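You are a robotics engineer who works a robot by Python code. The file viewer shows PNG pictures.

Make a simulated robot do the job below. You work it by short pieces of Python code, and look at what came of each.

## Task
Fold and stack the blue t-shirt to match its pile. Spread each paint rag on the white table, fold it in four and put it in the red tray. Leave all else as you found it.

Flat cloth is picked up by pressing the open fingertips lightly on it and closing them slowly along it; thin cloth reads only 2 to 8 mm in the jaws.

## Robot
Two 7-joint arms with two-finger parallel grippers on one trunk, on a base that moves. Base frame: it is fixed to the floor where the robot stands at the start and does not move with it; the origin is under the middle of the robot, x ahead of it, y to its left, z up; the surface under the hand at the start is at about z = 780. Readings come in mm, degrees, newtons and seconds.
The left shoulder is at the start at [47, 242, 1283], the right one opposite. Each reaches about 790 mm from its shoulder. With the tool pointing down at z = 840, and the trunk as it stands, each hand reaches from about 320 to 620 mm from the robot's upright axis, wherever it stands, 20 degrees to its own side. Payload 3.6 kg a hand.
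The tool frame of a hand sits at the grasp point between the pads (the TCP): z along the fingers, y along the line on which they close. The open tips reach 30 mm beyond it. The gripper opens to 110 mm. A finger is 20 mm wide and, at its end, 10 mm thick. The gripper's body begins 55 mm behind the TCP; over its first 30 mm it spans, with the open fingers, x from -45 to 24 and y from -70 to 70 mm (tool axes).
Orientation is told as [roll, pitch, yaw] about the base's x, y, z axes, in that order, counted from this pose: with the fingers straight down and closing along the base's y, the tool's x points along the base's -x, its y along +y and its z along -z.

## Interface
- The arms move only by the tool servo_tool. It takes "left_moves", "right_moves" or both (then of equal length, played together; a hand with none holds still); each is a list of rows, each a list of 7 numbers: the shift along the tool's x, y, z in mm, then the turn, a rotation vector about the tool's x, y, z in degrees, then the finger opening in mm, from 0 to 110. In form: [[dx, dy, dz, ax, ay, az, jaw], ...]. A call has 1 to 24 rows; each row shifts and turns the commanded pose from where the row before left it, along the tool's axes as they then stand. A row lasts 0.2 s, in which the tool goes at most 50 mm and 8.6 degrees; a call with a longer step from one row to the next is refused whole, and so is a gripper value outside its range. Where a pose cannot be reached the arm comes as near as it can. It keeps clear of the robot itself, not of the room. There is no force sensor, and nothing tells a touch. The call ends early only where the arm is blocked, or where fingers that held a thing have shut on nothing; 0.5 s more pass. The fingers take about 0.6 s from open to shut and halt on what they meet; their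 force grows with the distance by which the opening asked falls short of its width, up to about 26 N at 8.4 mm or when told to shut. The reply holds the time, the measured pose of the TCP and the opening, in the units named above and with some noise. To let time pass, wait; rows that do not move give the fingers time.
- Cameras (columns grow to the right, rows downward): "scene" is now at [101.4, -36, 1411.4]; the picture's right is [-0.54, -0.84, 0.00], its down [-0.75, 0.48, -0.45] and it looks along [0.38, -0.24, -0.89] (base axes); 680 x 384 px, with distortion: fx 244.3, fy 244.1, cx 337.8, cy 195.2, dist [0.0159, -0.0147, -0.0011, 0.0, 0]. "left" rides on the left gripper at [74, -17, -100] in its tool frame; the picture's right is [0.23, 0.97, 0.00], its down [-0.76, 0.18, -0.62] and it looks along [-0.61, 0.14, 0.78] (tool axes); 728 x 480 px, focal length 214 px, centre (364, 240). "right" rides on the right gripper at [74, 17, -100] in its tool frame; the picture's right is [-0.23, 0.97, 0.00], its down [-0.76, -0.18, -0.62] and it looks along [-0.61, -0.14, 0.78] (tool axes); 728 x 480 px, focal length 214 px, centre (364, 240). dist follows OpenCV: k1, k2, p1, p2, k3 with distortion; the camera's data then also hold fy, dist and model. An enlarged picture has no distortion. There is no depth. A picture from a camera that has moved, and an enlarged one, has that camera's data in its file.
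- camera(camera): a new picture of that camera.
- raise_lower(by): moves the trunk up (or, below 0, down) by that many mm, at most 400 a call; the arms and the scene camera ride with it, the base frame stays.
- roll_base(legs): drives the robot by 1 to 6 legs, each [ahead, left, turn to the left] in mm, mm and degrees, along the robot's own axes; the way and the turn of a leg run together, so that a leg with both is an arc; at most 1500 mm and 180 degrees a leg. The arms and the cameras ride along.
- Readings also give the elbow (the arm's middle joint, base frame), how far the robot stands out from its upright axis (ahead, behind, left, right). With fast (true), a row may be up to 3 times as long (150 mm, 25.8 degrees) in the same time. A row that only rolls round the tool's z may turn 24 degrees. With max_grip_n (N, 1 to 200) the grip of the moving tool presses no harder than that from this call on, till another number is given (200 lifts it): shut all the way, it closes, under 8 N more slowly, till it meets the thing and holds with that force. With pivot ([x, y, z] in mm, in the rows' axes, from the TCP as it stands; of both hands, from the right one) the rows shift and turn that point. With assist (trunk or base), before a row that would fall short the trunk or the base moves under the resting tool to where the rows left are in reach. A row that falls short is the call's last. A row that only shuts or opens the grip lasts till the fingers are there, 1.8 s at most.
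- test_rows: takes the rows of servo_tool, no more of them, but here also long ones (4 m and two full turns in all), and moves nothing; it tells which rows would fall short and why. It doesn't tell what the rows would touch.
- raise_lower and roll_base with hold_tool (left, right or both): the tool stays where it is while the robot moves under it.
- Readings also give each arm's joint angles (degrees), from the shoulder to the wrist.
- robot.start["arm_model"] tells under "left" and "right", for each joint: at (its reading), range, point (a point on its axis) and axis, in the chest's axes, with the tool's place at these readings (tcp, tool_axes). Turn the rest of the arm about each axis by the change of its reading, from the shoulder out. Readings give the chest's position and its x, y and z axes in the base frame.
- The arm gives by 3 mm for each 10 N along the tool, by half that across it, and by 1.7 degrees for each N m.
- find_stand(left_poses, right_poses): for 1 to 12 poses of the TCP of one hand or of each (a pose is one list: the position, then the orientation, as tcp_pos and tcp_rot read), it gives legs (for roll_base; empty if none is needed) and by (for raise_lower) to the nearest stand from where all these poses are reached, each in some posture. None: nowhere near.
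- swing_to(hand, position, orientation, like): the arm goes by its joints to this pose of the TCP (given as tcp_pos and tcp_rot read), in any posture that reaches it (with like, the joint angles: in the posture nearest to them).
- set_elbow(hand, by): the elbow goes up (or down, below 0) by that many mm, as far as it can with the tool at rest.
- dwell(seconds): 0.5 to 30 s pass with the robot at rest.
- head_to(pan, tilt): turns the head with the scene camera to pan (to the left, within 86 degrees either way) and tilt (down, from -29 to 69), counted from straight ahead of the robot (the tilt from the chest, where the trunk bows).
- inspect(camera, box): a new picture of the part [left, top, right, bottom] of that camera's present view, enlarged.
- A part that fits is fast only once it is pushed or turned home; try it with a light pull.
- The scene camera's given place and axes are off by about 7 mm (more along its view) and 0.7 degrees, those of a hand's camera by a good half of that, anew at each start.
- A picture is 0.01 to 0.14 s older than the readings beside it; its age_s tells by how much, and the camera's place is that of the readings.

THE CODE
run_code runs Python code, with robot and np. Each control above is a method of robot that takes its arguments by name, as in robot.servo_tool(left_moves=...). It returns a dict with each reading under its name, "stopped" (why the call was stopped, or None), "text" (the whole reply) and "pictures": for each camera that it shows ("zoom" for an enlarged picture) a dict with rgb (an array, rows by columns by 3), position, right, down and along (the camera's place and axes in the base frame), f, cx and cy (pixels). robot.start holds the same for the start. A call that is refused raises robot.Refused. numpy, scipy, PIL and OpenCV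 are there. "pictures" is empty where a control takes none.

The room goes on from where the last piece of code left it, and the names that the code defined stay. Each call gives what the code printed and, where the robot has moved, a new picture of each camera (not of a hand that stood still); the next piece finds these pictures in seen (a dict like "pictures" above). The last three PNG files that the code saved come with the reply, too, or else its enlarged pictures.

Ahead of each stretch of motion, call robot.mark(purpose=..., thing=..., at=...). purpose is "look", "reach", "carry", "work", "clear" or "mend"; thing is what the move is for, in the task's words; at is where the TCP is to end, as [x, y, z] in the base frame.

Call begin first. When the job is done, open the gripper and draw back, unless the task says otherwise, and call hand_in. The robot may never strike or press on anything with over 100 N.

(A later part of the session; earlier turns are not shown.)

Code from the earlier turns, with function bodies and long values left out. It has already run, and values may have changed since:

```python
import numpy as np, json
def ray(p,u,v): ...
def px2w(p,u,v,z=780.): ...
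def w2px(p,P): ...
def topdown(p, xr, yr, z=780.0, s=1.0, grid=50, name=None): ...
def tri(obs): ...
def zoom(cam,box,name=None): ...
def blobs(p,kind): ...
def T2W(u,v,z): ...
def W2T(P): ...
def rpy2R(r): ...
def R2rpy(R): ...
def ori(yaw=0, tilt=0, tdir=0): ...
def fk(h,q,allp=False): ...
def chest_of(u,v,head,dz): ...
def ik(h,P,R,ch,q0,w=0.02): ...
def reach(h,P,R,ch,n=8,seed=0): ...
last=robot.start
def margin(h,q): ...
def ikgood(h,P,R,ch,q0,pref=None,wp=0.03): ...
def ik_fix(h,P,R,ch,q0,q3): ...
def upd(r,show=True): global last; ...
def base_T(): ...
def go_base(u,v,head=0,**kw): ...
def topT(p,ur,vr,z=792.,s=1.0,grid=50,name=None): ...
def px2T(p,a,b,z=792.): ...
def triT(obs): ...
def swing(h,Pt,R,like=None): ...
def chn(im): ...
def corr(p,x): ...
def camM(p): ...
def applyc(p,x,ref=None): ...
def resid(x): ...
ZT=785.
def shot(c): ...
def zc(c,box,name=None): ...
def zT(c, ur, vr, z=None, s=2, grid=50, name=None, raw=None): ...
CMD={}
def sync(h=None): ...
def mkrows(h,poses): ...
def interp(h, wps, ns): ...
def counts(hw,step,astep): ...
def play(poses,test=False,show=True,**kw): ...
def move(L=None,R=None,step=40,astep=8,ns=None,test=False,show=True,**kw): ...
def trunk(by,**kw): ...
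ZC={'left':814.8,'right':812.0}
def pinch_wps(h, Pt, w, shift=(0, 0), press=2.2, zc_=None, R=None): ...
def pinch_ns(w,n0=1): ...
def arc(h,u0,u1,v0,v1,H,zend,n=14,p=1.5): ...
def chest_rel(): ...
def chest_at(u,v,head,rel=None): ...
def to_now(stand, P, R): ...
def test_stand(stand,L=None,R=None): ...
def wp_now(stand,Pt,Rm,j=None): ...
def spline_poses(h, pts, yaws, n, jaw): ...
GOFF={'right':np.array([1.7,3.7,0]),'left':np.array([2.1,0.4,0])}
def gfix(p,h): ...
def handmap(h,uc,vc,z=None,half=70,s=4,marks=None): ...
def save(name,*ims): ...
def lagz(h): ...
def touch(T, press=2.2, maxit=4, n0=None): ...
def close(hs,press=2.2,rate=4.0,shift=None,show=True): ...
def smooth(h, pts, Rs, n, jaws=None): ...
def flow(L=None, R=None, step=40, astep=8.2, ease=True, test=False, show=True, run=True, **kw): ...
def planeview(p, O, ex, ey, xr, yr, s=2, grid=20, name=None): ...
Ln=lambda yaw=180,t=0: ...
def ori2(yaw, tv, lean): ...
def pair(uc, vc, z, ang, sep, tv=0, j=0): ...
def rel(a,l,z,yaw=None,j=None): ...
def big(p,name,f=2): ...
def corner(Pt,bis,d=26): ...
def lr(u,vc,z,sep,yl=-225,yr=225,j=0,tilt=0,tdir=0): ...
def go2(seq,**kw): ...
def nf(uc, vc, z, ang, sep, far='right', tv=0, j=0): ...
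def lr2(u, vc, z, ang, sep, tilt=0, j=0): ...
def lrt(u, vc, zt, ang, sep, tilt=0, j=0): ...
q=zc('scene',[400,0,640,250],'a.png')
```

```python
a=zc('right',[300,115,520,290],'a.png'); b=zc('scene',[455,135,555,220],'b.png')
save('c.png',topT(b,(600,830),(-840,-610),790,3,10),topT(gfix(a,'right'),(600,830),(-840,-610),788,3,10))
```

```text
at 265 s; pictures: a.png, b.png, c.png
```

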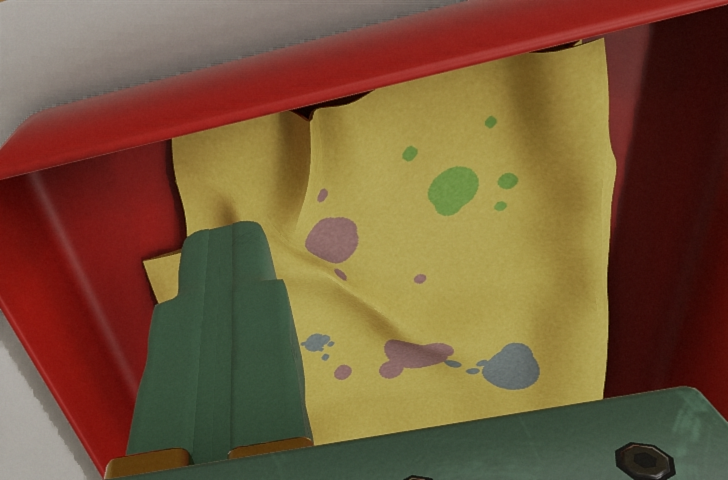

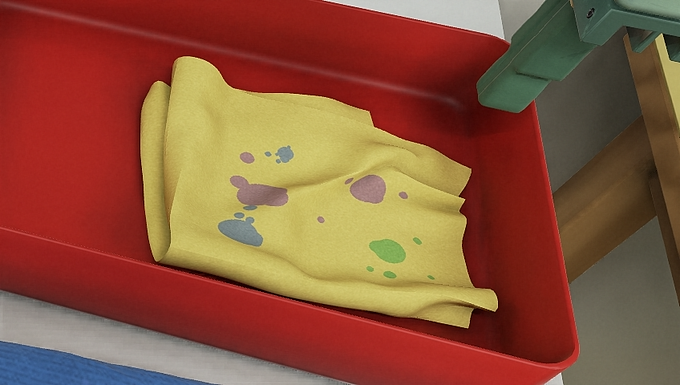

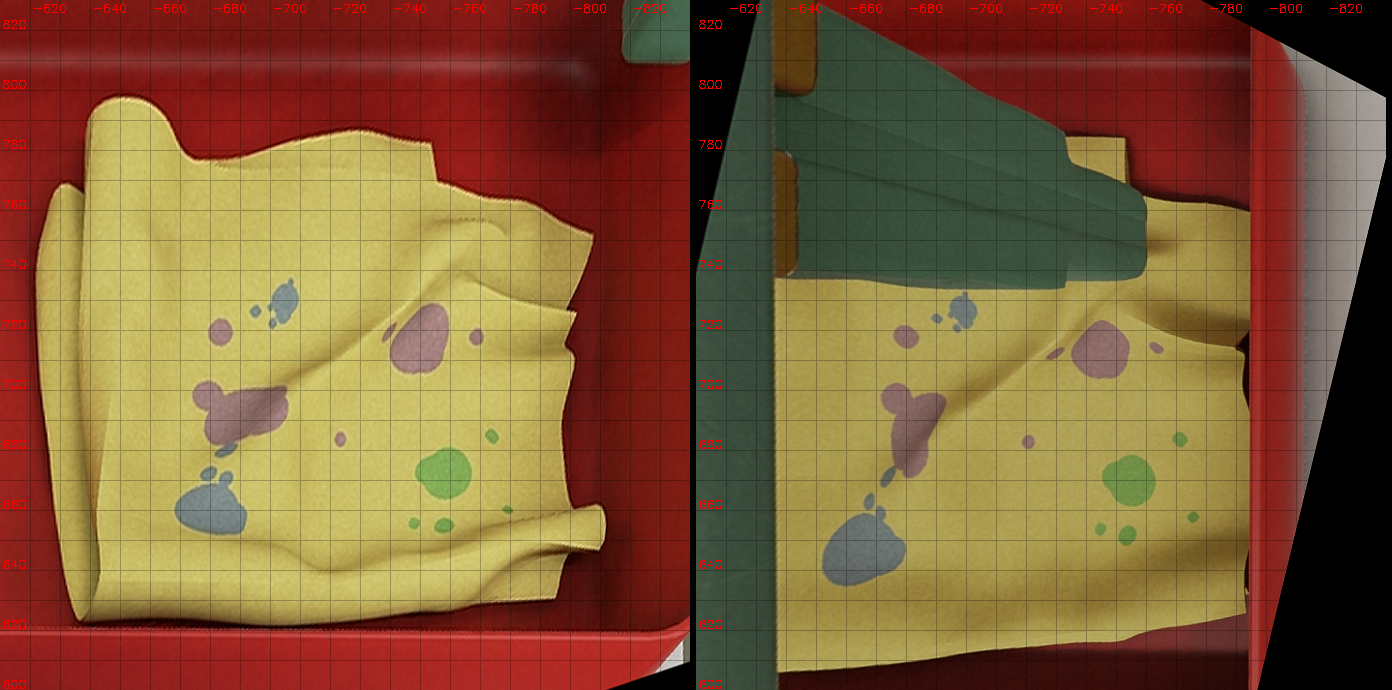

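```python
move(R=[((727,-782,860),ori(90),46)],ns=[3],show=False)
touch({'right':(727,-782,815.2,ori(90),46)},press=1.4)
close(['right'],press=1.4,rate=4.5)
r=flow(R=[((726,-780,850),ori(90),0),((718,-762,915),ori(90,3),0)],step=18)
q=zc('scene',[455,90,600,220],'a.png'); a=zc('right',[280,115,520,290],'b.png')
```

```text
z {'right': 815.1} lag {'right': np.float64(1.7)}
t=275.2 stop=None
 left T[ 395.9 -116.9 1000. ] rot[0.0, -0.1, -87.4] w=39.5 q=[105, 52, -91, 108, -123, 112, 109]
 right T[ 726.7 -781.9  815.3] rot[-0.1, -0.3, 73.6] w=4.6 q=[80, 47, -83, 45, -120, 89, 81]
 lag {'right': [-0.3, 0.1, 0.7]}
t=277.0 stop=None
 left T[ 396.  -116.9  999.9] rot[0.0, -0.1, -87.4] w=39.5 q=[105, 52, -91, 108, -123, 112, 109]
 right T[ 718.3 -762.2  915.7] rot[-2.8, 0.0, 73.5] w=4.6 q=[90, 55, -85, 65, -126, 100, 88]
 lag {'right': [0.3, -0.2, 0.7]}
at 277 s; pictures: scene, right, a.png, b.png
```

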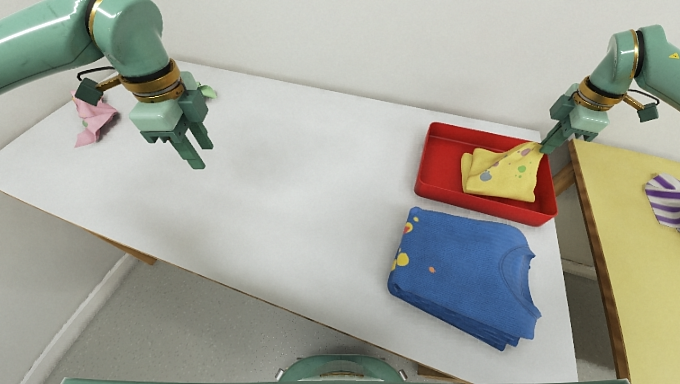

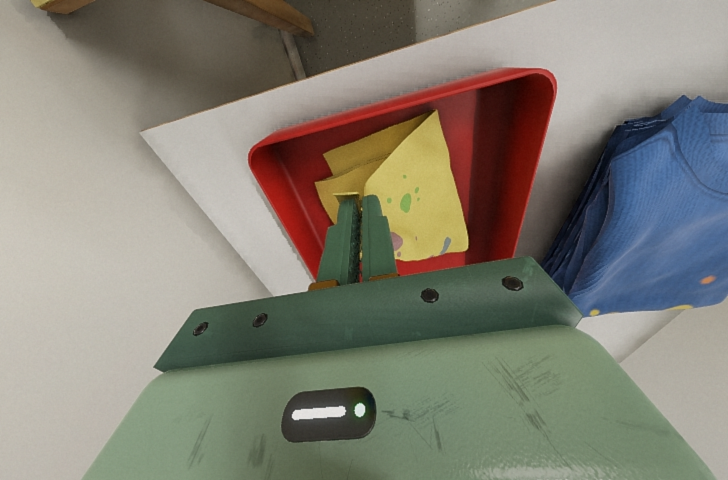

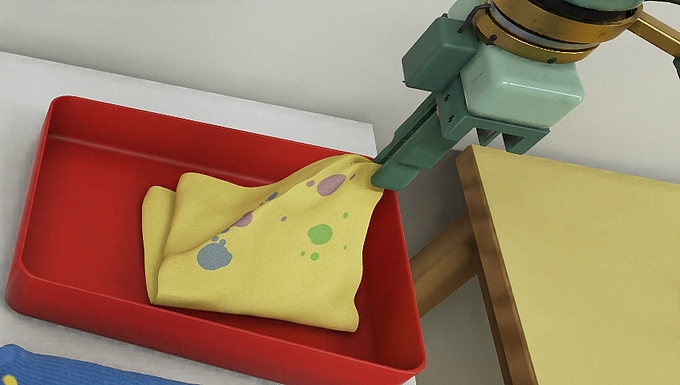

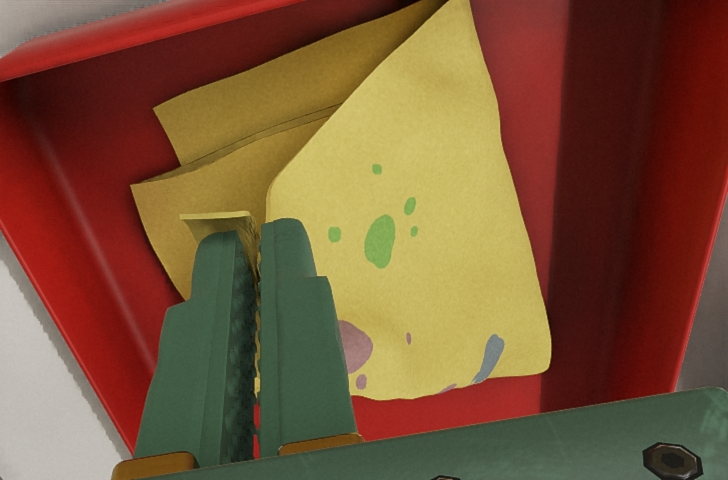

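```python
r=flow(R=[((695,-710,1050),ori(90,8),0),((660,-650,1200),ori(90,18),0),((640,-610,1295),ori(90,28),0)],step=34,test=True)
q=zc('scene',[400,0,680,250],'a.png')
```

```text
every row is in reach
t=280.5 stop=None
 left T[ 396.  -116.8  999.9] rot[0.0, -0.1, -87.4] w=39.5 q=[105, 52, -91, 108, -123, 112, 109]
 right T[ 638.9 -610.1 1295.9] rot[-27.9, -0.2, 73.4] w=4.6 q=[135, 42, -86, 82, -141, 134, 96]
 lag {'right': [-1.1, -0.1, 0.9]}
at 281 s; pictures: scene, right, a.png
```

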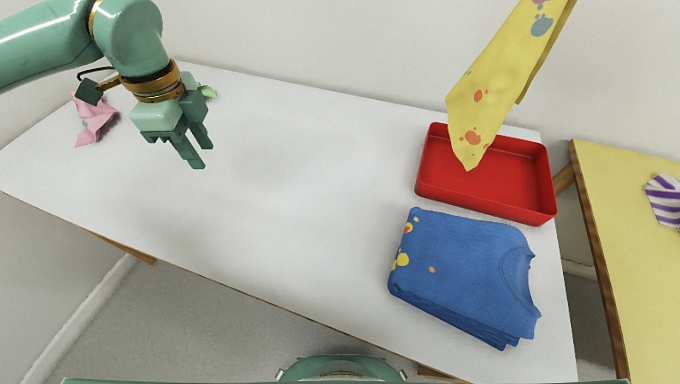

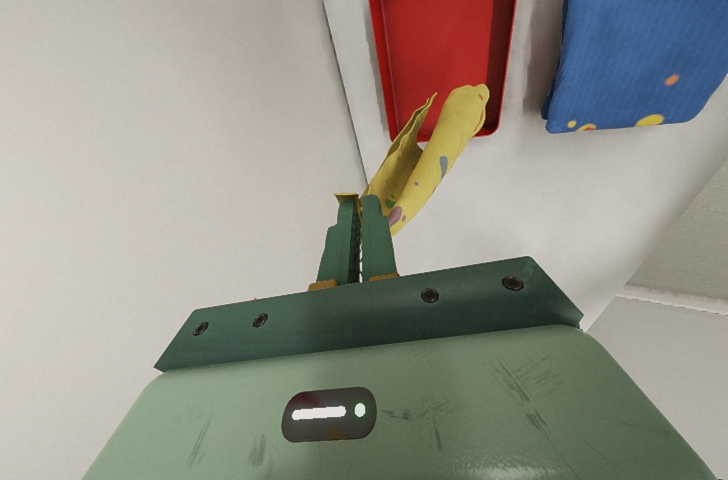

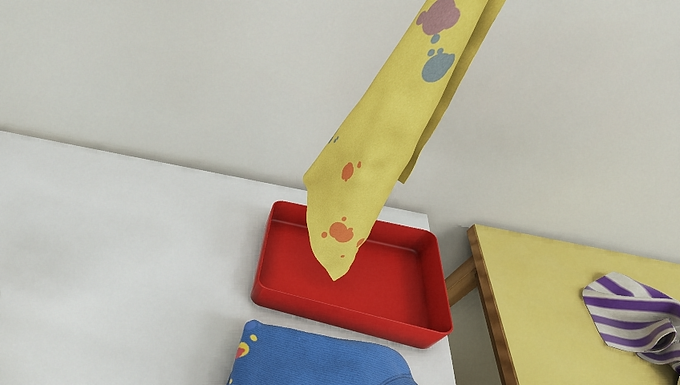

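```python
go_base(18,0,0); sync()
r=flow(R=[((520,-170,1275),ori(90,22),0),((490,-100,1258),ori(90,15),0)],step=32,test=True)
q=zc('scene',[300,0,560,250],'a.png'); a=zc('left',[280,130,480,310],'b.png')
```

```text
t=288.3 stop=None
 left T[490.6 265.6 999.8] rot[0.0, -0.1, -105.6] w=39.5 q=[105, 52, -91, 108, -123, 112, 109]
 right T[ 567.7 -279.3 1295.5] rot[-28.0, 0.1, 55.2] w=4.6 q=[136, 42, -87, 82, -142, 134, 96]
base [10.2  7.9  0.8] [580.0, 310.0, 540.0, 500.0]
every row is in reach
t=290.7 stop=None
 left T[490.7 265.3 999.9] rot[0.0, -0.1, -105.7] w=39.5 q=[105, 52, -91, 108, -123, 112, 109]
 right T[ 489.7 -100.4 1258.2] rot[-15.0, 0.0, 73.2] w=4.6 q=[132, 27, -80, 91, -126, 137, 107]
 lag {'right': [-0.3, -0.4, 0.2]}
at 293 s; pictures: scene, right, left, a.png, b.png
```

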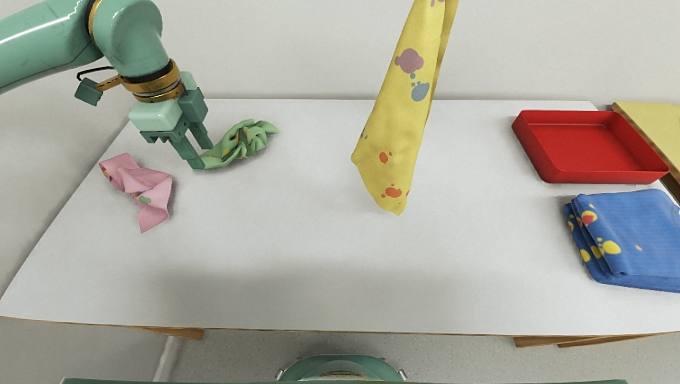

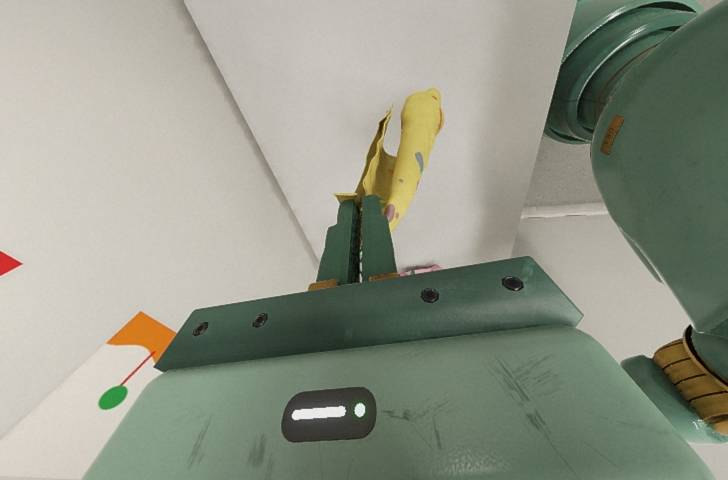

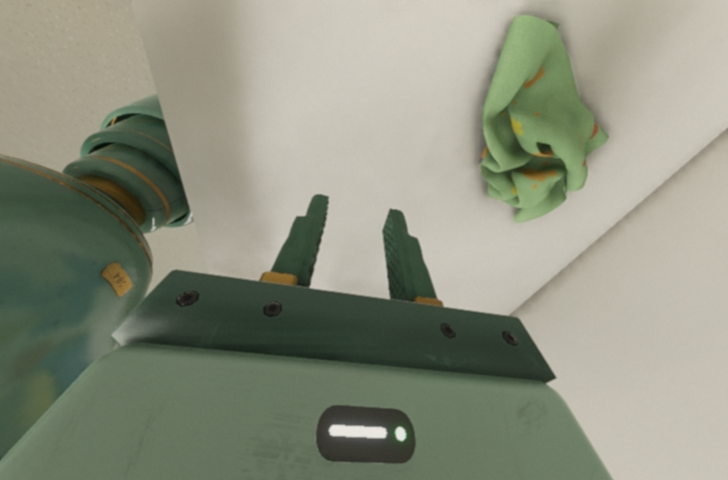

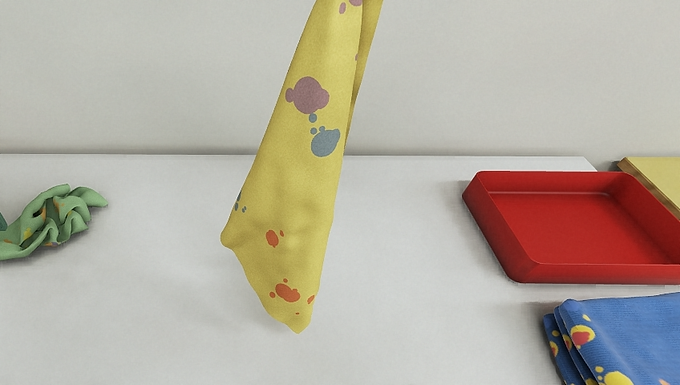

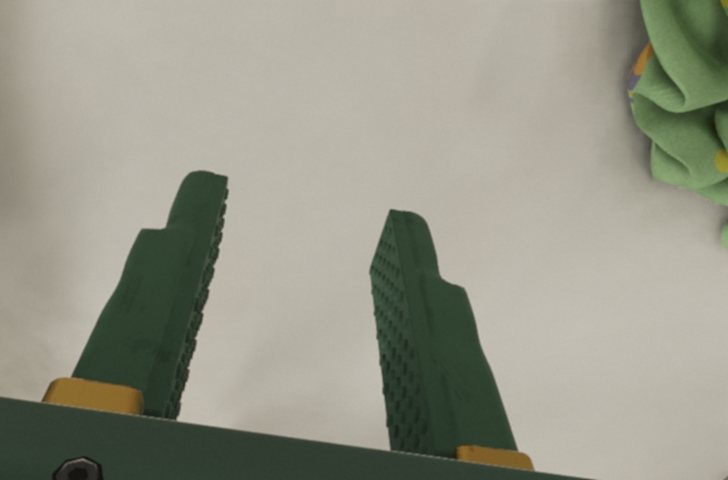

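```python
a=zc('right',[330,70,480,240],'a.png'); big(a,'a.png',1.6); q=zc('scene',[335,90,445,225],'b.png'); big(q,'b.png',1.5)
```

```text
at 294 s; pictures: a.png, b.png
```

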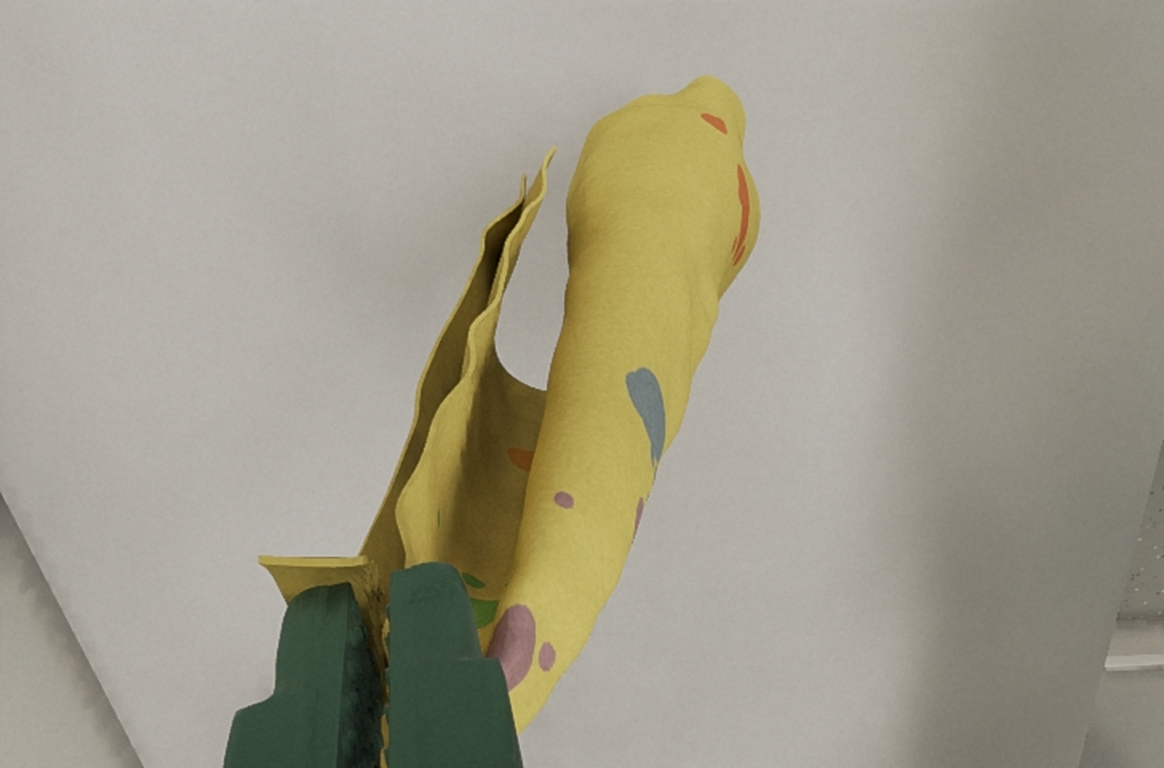

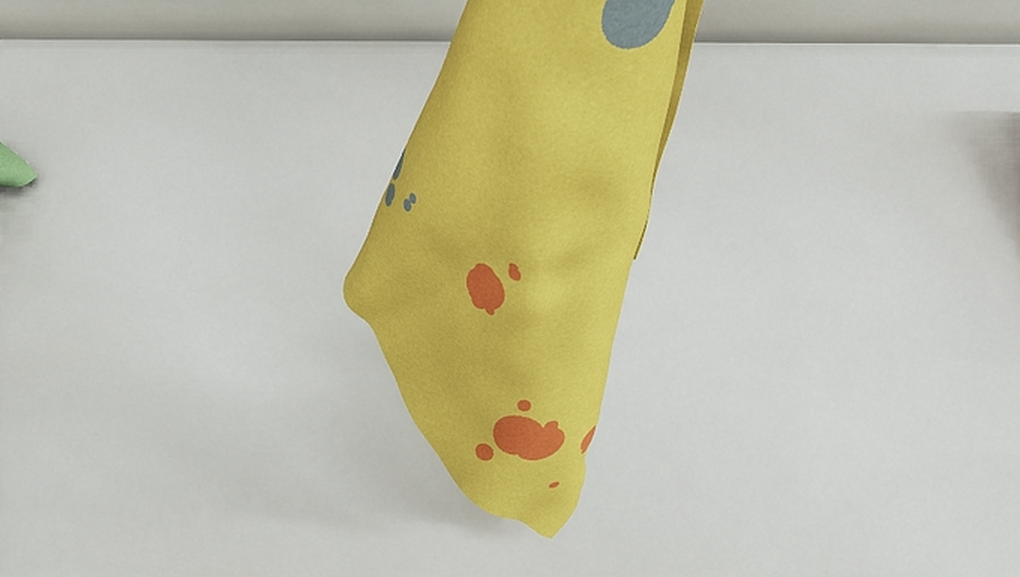

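```python
RLh=ori(-90,85,-90)
r=flow(R=[((485,-105,1262),ori(145,14),0),((480,-110,1262),ori(200,13),0),((478,-110,1260),ori(262,12),0)],
       L=[((490,225,1005),ori(-90,28,-90),36),((488,175,1008),ori(-90,57,-90),33),((485,120,1010),RLh,30)],step=30,test=True)
robot.dwell(seconds=1.0)
q=zc('scene',[250,0,500,250],'a.png'); a=zc('left',[250,100,480,300],'b.png'); b=zc('right',[280,70,480,260],'c.png')
```

```text
every row is in reach
t=298.9 stop=None
 left T[ 485.1  119.7 1009.9] rot[-0.9, -85.1, -105.8] w=30.6 q=[53, 50, -51, 102, -54, 59, 85]
 right T[ 477.6 -110.1 1259.7] rot[12.1, 1.5, -114.4] w=4.6 q=[144, 28, -97, 92, -104, 122, -60]
 lag {'left': [0.1, -0.3, -0.1], 'right': [-0.4, -0.1, -0.3]}
at 301 s; pictures: scene, right, left, a.png, b.png, c.png
```

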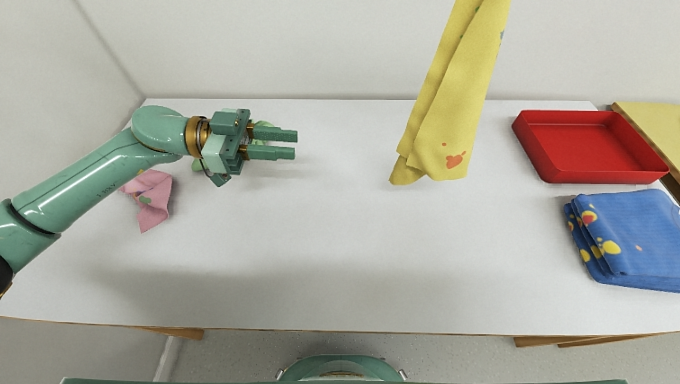

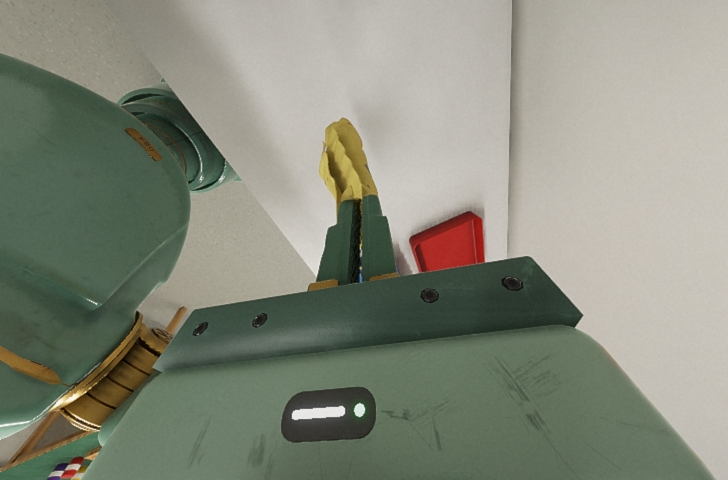

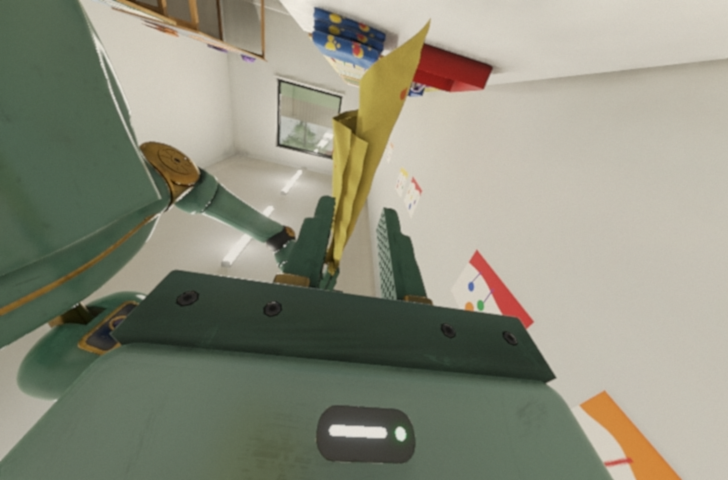

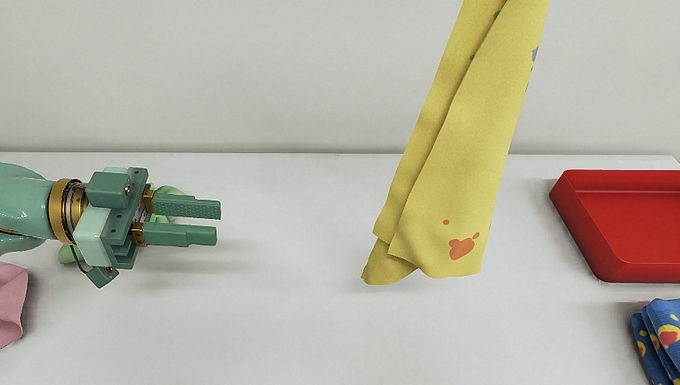

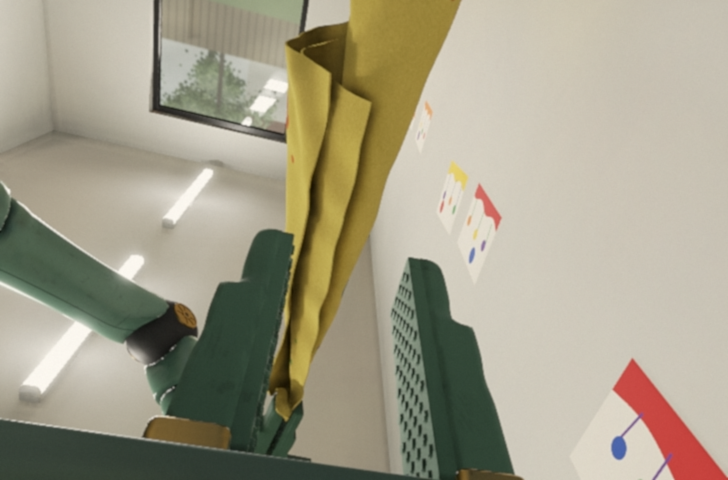

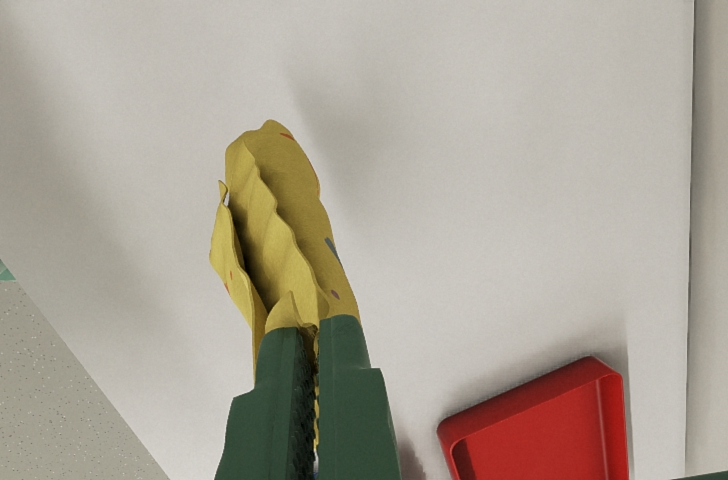

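```python
print(ZC,ZT,GOFF)
s_=shot('scene'); l_=shot('left'); r_=shot('right')
big(s_,'s.png',2); big(l_,'l.png',1.5); big(r_,'r.png',1.5)
```

```text
{'left': 814.8, 'right': 812.0} 785.0 {'right': array([1.7, 3.7, 0. ]), 'left': array([2.1, 0.4, 0. ])}
at 301 s; pictures: s.png, l.png, r.png
```

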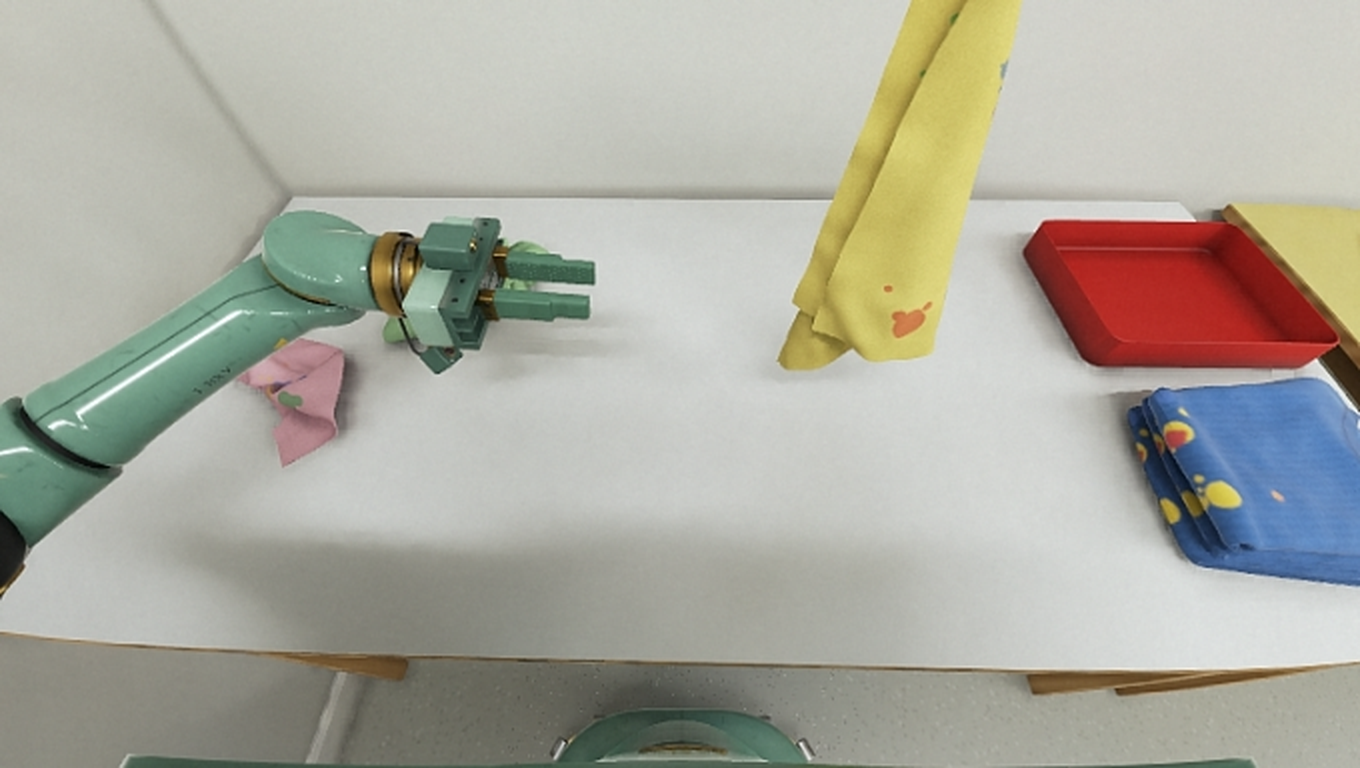

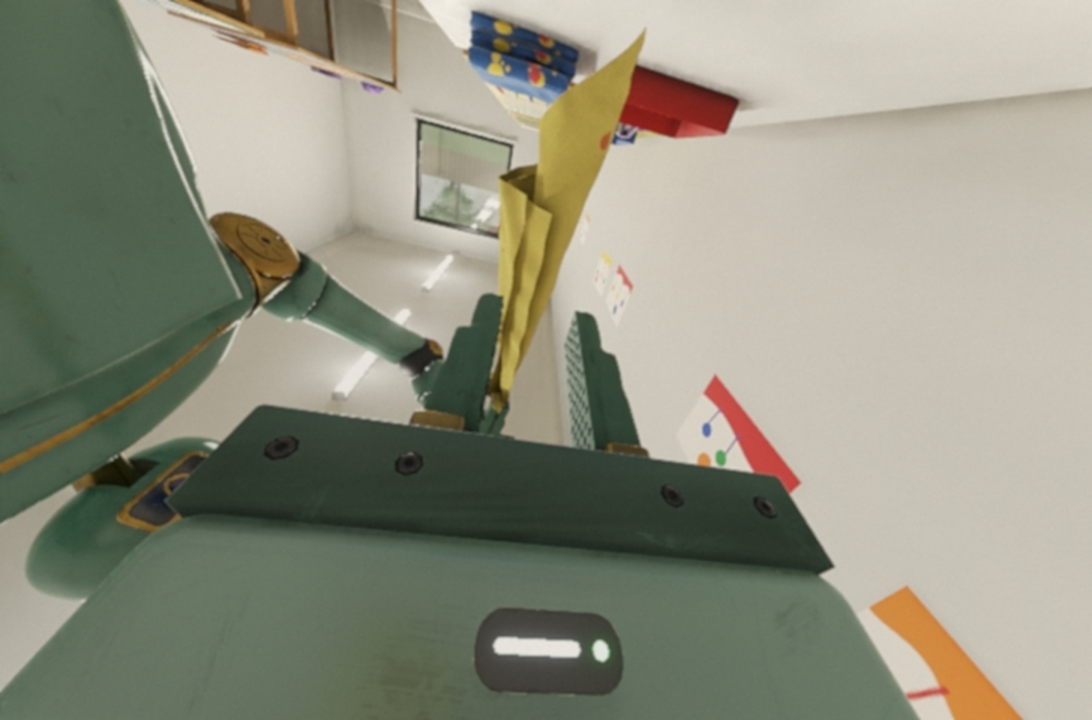

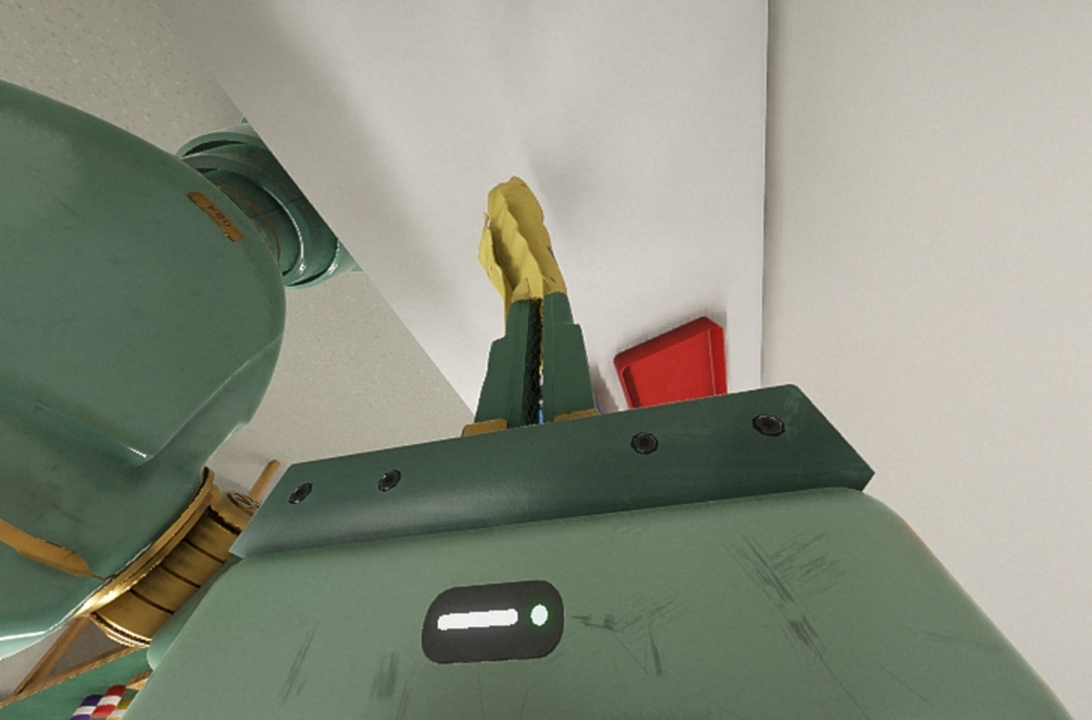

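```python
print('I1',triT([(q,389,255),(a,331,73),(b,221,181)]), triT([(q,389,255),(a,331,73)]))
print('T2',triT([(q,373,233),(a,371,101),(b,243,135)]), triT([(q,373,233),(a,371,101)]))
big(q,'q.png',2); big(a,'a.png',2); big(b,'b.png',2)
```

```text
I1 (array([ 468.9, -101.7,  977.9]), array([2.8, 1.3, 2.2])) (array([ 468.1, -103.4,  978.3]), array([1.6, 1.6]))
T2 (array([493.9, -84.2, 985.6]), array([3.1, 0.4, 3.2])) (array([493.5, -87.1, 985.9]), array([0.5, 0.5]))
at 301 s; pictures: q.png, a.png, b.png
```

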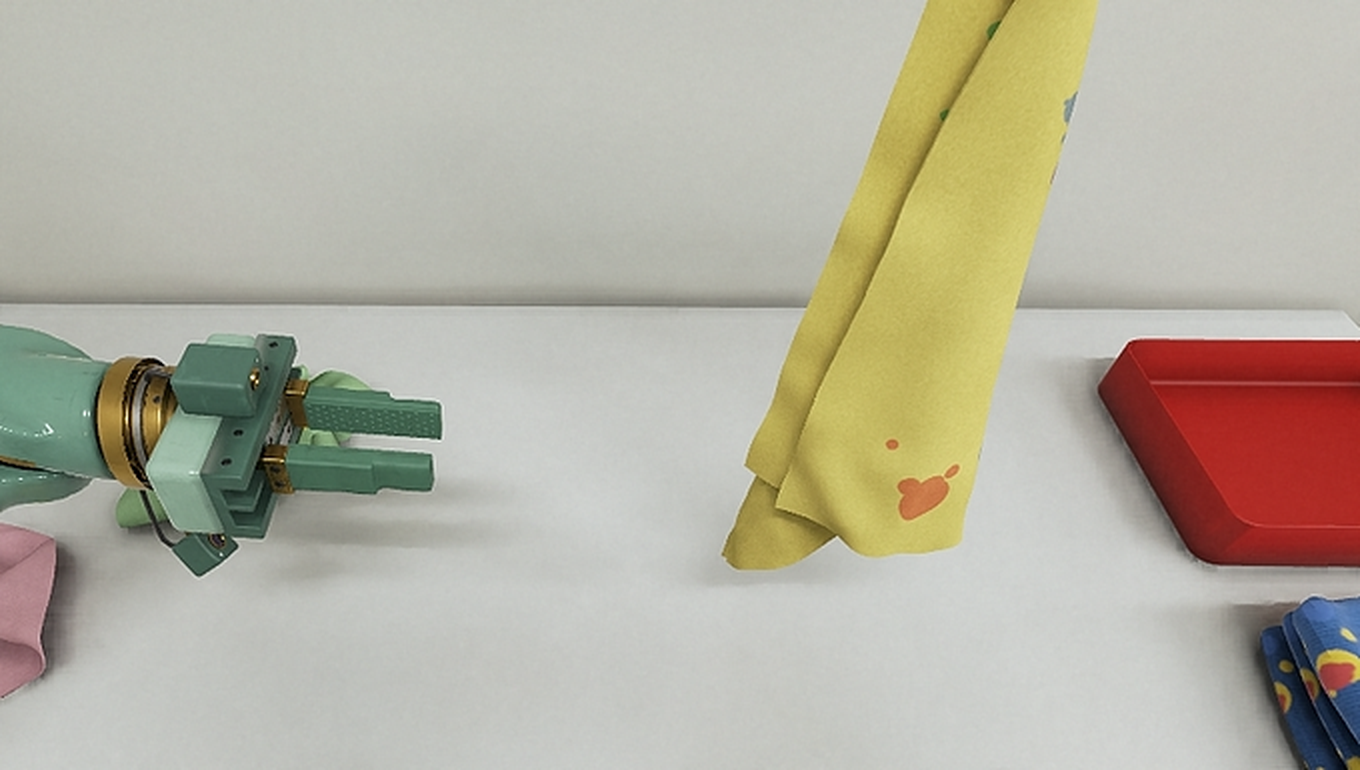

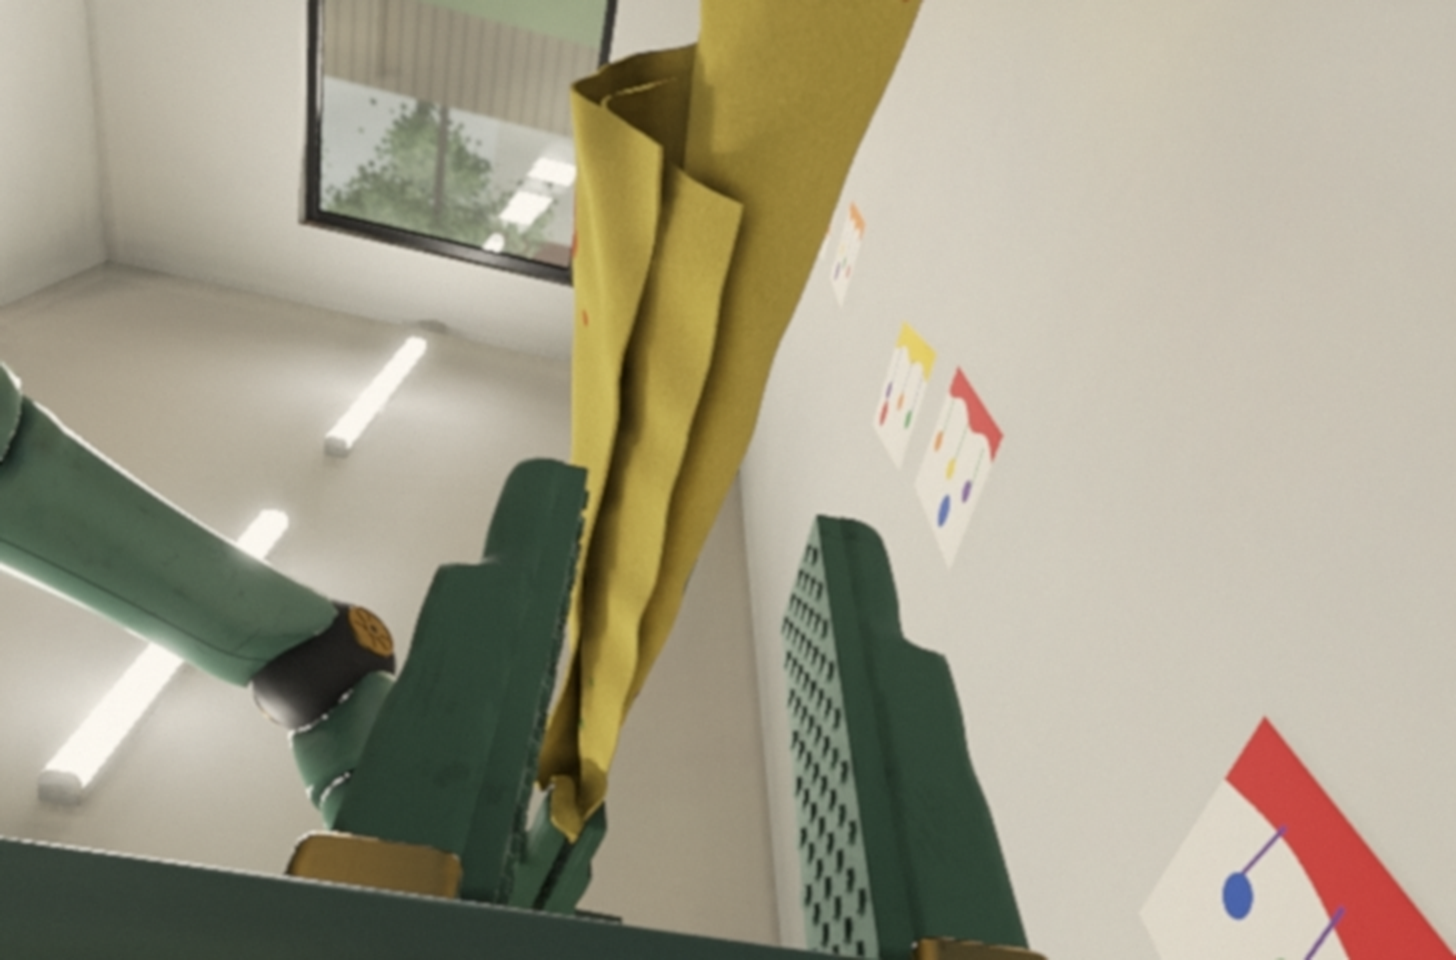

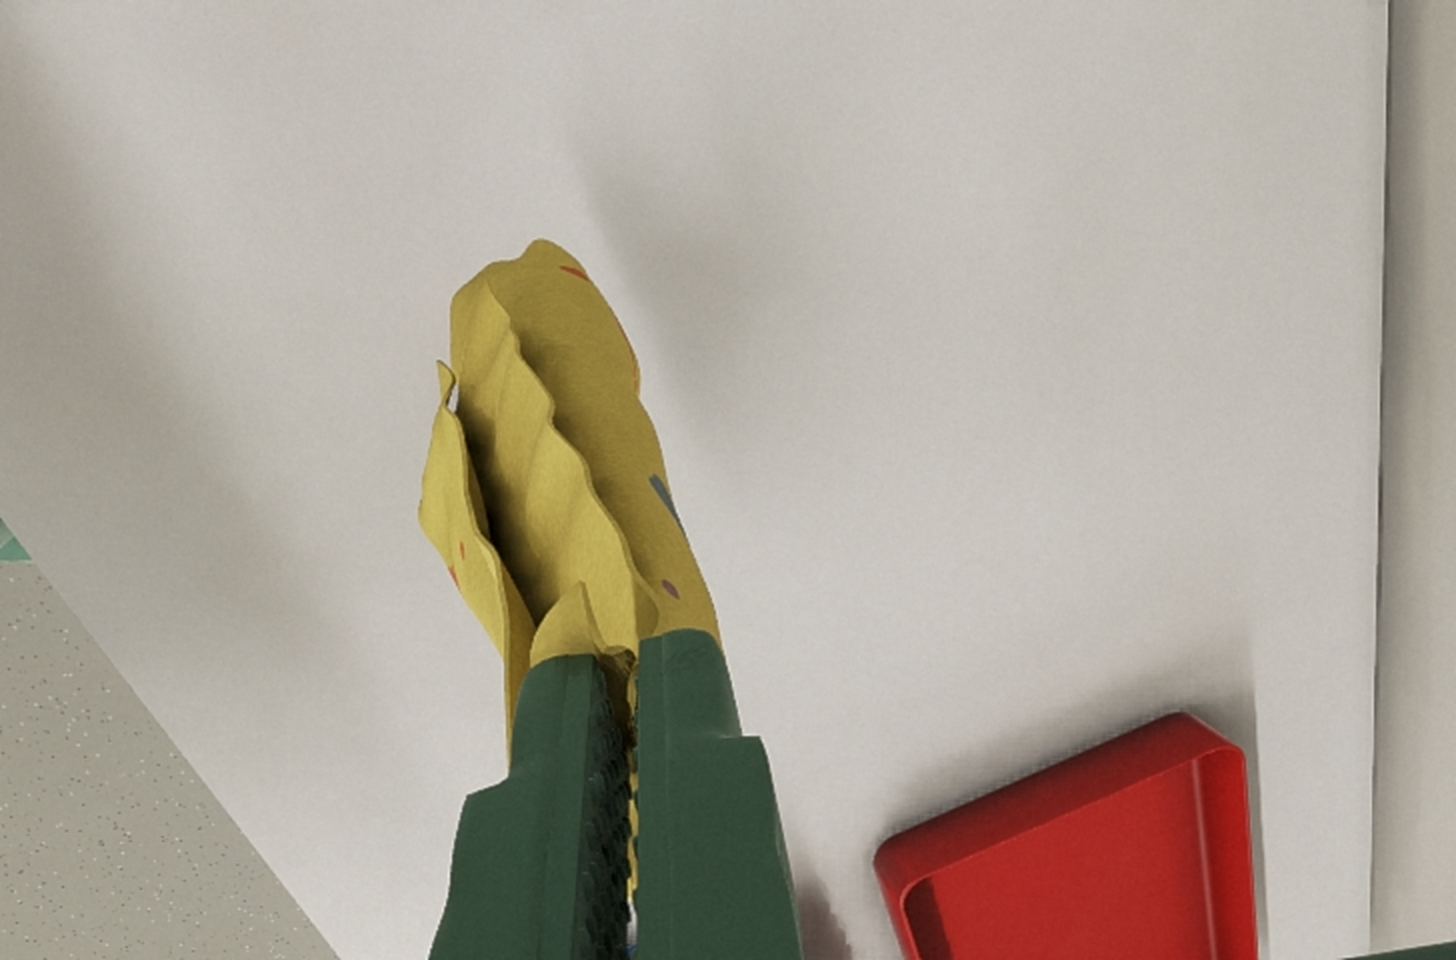

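```python
print(triT([(q,430,277),(a,287,43)]), triT([(q,410,260),(a,308,57)]))
print('dot',triT([(q,446,222),(a,292,159),(b,231,275)]))
print('splash',triT([(q,462,247),(a,287,121),(b,226,287)]))
# edge points of I1 via planes
for (x,y) in [(331,73),(329,110),(322,145),(312,180),(307,230)]:
    # ray from left cam; find the depth at which it falls on the scene edge
    P0=np.array(a['position']); X=px2w(a,x,y,1100.); d=(X-P0)/np.linalg.norm(X-P0)
    out=[]
    for t in range(300,360,10):
        Pt=P0+d*t; out.append((W2T(Pt).round(0).tolist(),np.round(w2px(q,Pt),0).tolist()))
    print((x,y),out)
```

```text
(array([ 438.9, -144.9,  973.4]), array([0.3, 0.3])) (array([ 456. , -124.9,  977.9]), array([2.3, 2.3]))
dot (array([ 452.6, -139.9, 1041. ]), array([2.2, 0.6, 2.2]))
splash (array([ 442.9, -156.2, 1019.5]), array([6.8, 2.6, 6.2]))
(331, 73) [([470.0, -76.0, 976.0], [364.0, 254.0]), ([470.0, -85.0, 977.0], [373.0, 253.0]), ([469.0, -95.0, 978.0], [382.0, 253.0]), ([469.0, -105.0, 980.0], [391.0, 252.0]), ([469.0, -115.0, 981.0], [400.0, 252.0]), ([469.0, -125.0, 982.0], [409.0, 251.0])]
(329, 110) [([472.0, -73.0, 994.0], [364.0, 242.0]), ([472.0, -83.0, 995.0], [373.0, 240.0]), ([472.0, -93.0, 997.0], [382.0, 239.0]), ([472.0, -103.0, 999.0], [392.0, 238.0]), ([472.0, -113.0, 1000.0], [401.0, 237.0]), ([472.0, -122.0, 1002.0], [411.0, 236.0])]
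(322, 145) [([472.0, -70.0, 1011.0], [363.0, 230.0]), ([472.0, -79.0, 1013.0], [373.0, 229.0]), ([472.0, -89.0, 1016.0], [383.0, 227.0]), ([472.0, -99.0, 1018.0], [392.0, 226.0]), ([472.0, -109.0, 1020.0], [402.0, 224.0]), ([472.0, -118.0, 1022.0], [412.0, 222.0])]
(312, 180) [([470.0, -65.0, 1030.0], [362.0, 218.0]), ([470.0, -74.0, 1033.0], [372.0, 216.0]), ([470.0, -84.0, 1035.0], [382.0, 214.0]), ([469.0, -93.0, 1038.0], [392.0, 212.0]), ([469.0, -103.0, 1041.0], [402.0, 210.0]), ([469.0, -113.0, 1044.0], [413.0, 208.0])]
(307, 230) [([472.0, -56.0, 1056.0], [356.0, 197.0]), ([472.0, -65.0, 1059.0], [367.0, 194.0]), ([472.0, -74.0, 1063.0], [377.0, 191.0]), ([472.0, -84.0, 1067.0], [388.0, 187.0]), ([472.0, -93.0, 1070.0], [399.0, 184.0]), ([472.0, -102.0, 1074.0], [410.0, 181.0])]
at 301 s; pictures: none, as the robot has not moved
```

```python
robot.mark(purpose='mend',thing='yellow paint rag',at=[float(x) for x in T2W(463,-97,994)])
RLh=ori(-93,85,-93)
r=flow(L=[((464,-38,996),RLh,30)],test=True)
a=zc('left',[250,60,480,260],'a.png'); q=zc('scene',[330,100,480,200],'q.png')
```

```text
every row is in reach
t=302.2 stop=None
 left T[463.8 -39.  996.6] rot[-2.3, -84.9, -107.0] w=30.6 q=[59, 30, -65, 102, -65, 40, 102]
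 right T[ 477.7 -110.2 1259.7] rot[12.1, 1.6, -114.6] w=4.6 q=[144, 28, -97, 92, -104, 122, -60]
 lag {'left': [-0.2, -1.0, 0.6]}
at 302 s; pictures: scene, left, a.png, q.png
```

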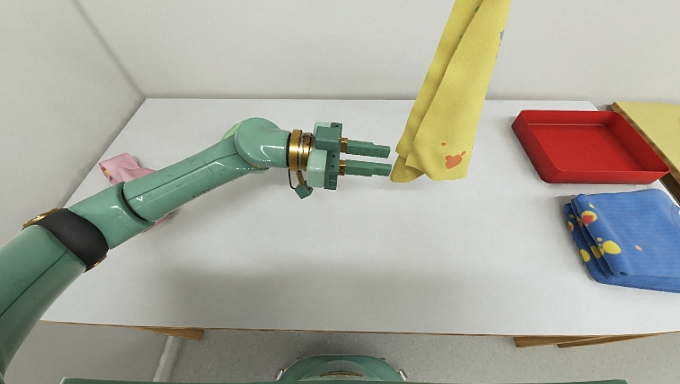

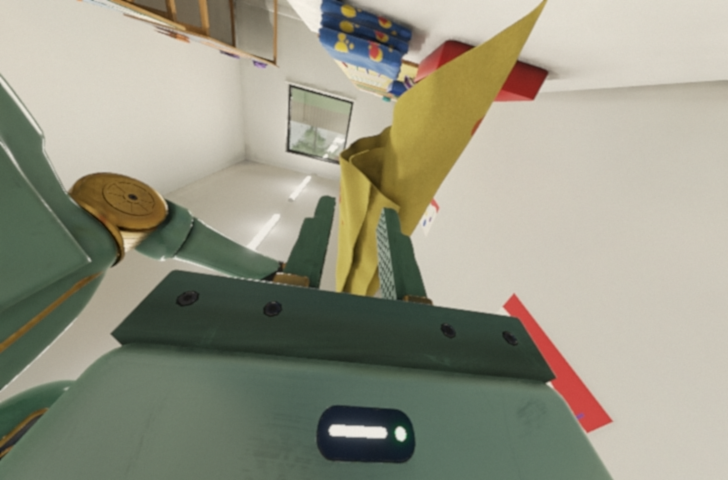

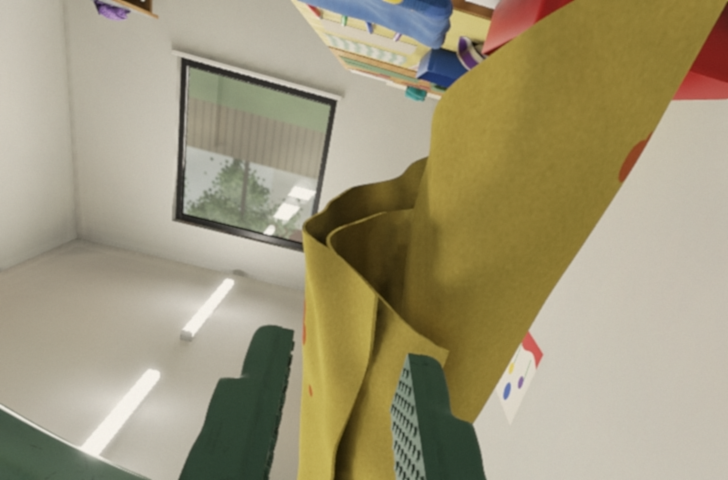

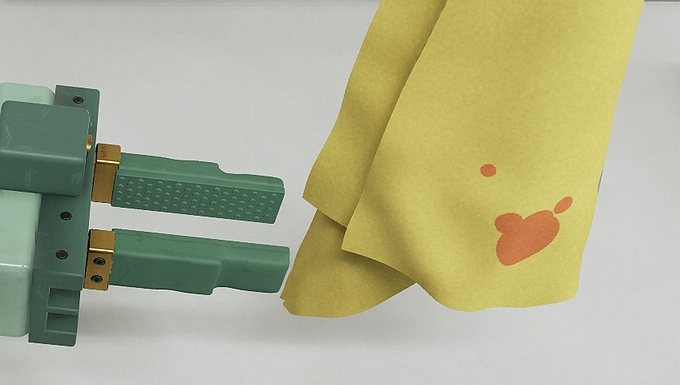

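```python
print('I1',triT([(q,342,248),(a,376,297)]))
print('T2',triT([(q,303,197),(a,447,351)]))
print('far finger inner bottom',triT([(q,276,223),(a,409,353)]))
P,R,j=CMD['left']; P=np.array(last['left_tcp_pos'])
for sx in (10,-10):
  for sy in (15.3,25,-15.3):
    X=P+R@np.array([sx,sy,30]); print(sx,sy,W2T(X).round(1),np.round(w2px(a,X)),np.round(w2px(q,X)))
```

```text
I1 (array([ 467.6, -100.2,  981. ]), array([0.7, 0.7]))
T2 (array([492.2, -84.5, 987.7]), array([0.4, 0.4]))
far finger inner bottom (array([478.4, -71.1, 985.5]), array([0.7, 0.7]))
10 15.3 [477.5 -68.8 984. ] [407. 349.] [270. 225.]
10 25 [487.2 -69.3 984. ] [440. 355.] [269. 210.]
10 -15.3 [447.  -67.2 984. ] [298. 326.] [274. 277.]
-10 15.3 [ 477.4  -70.5 1003.9] [388. 406.] [281. 194.]
-10 25 [ 487.1  -71.  1003.9] [419. 412.] [280. 178.]
-10 -15.3 [ 446.9  -68.9 1003.9] [287. 387.] [285. 246.]
at 302 s; pictures: none, as the robot has not moved
```

```python
r=flow(L=[((462,-55,994),RLh,30),((461.5,-74,993),RLh,30),((457,-97,993),RLh,28)],step=14)
a=zc('left',[290,110,450,260],'a.png'); q=zc('scene',[350,100,480,200],'q.png')
```

```text
t=304.1 stop=None
 left T[456.9 -97.5 994. ] rot[3.0, -84.9, -112.6] w=27.6 q=[62, 22, -70, 98, -68, 34, 108]
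 right T[ 477.5 -110.1 1259.7] rot[12.1, 1.6, -114.6] w=4.6 q=[144, 28, -97, 92, -104, 122, -60]
 lag {'left': [-0.1, -0.5, 1.0]}
at 305 s; pictures: scene, left, a.png, q.png
```

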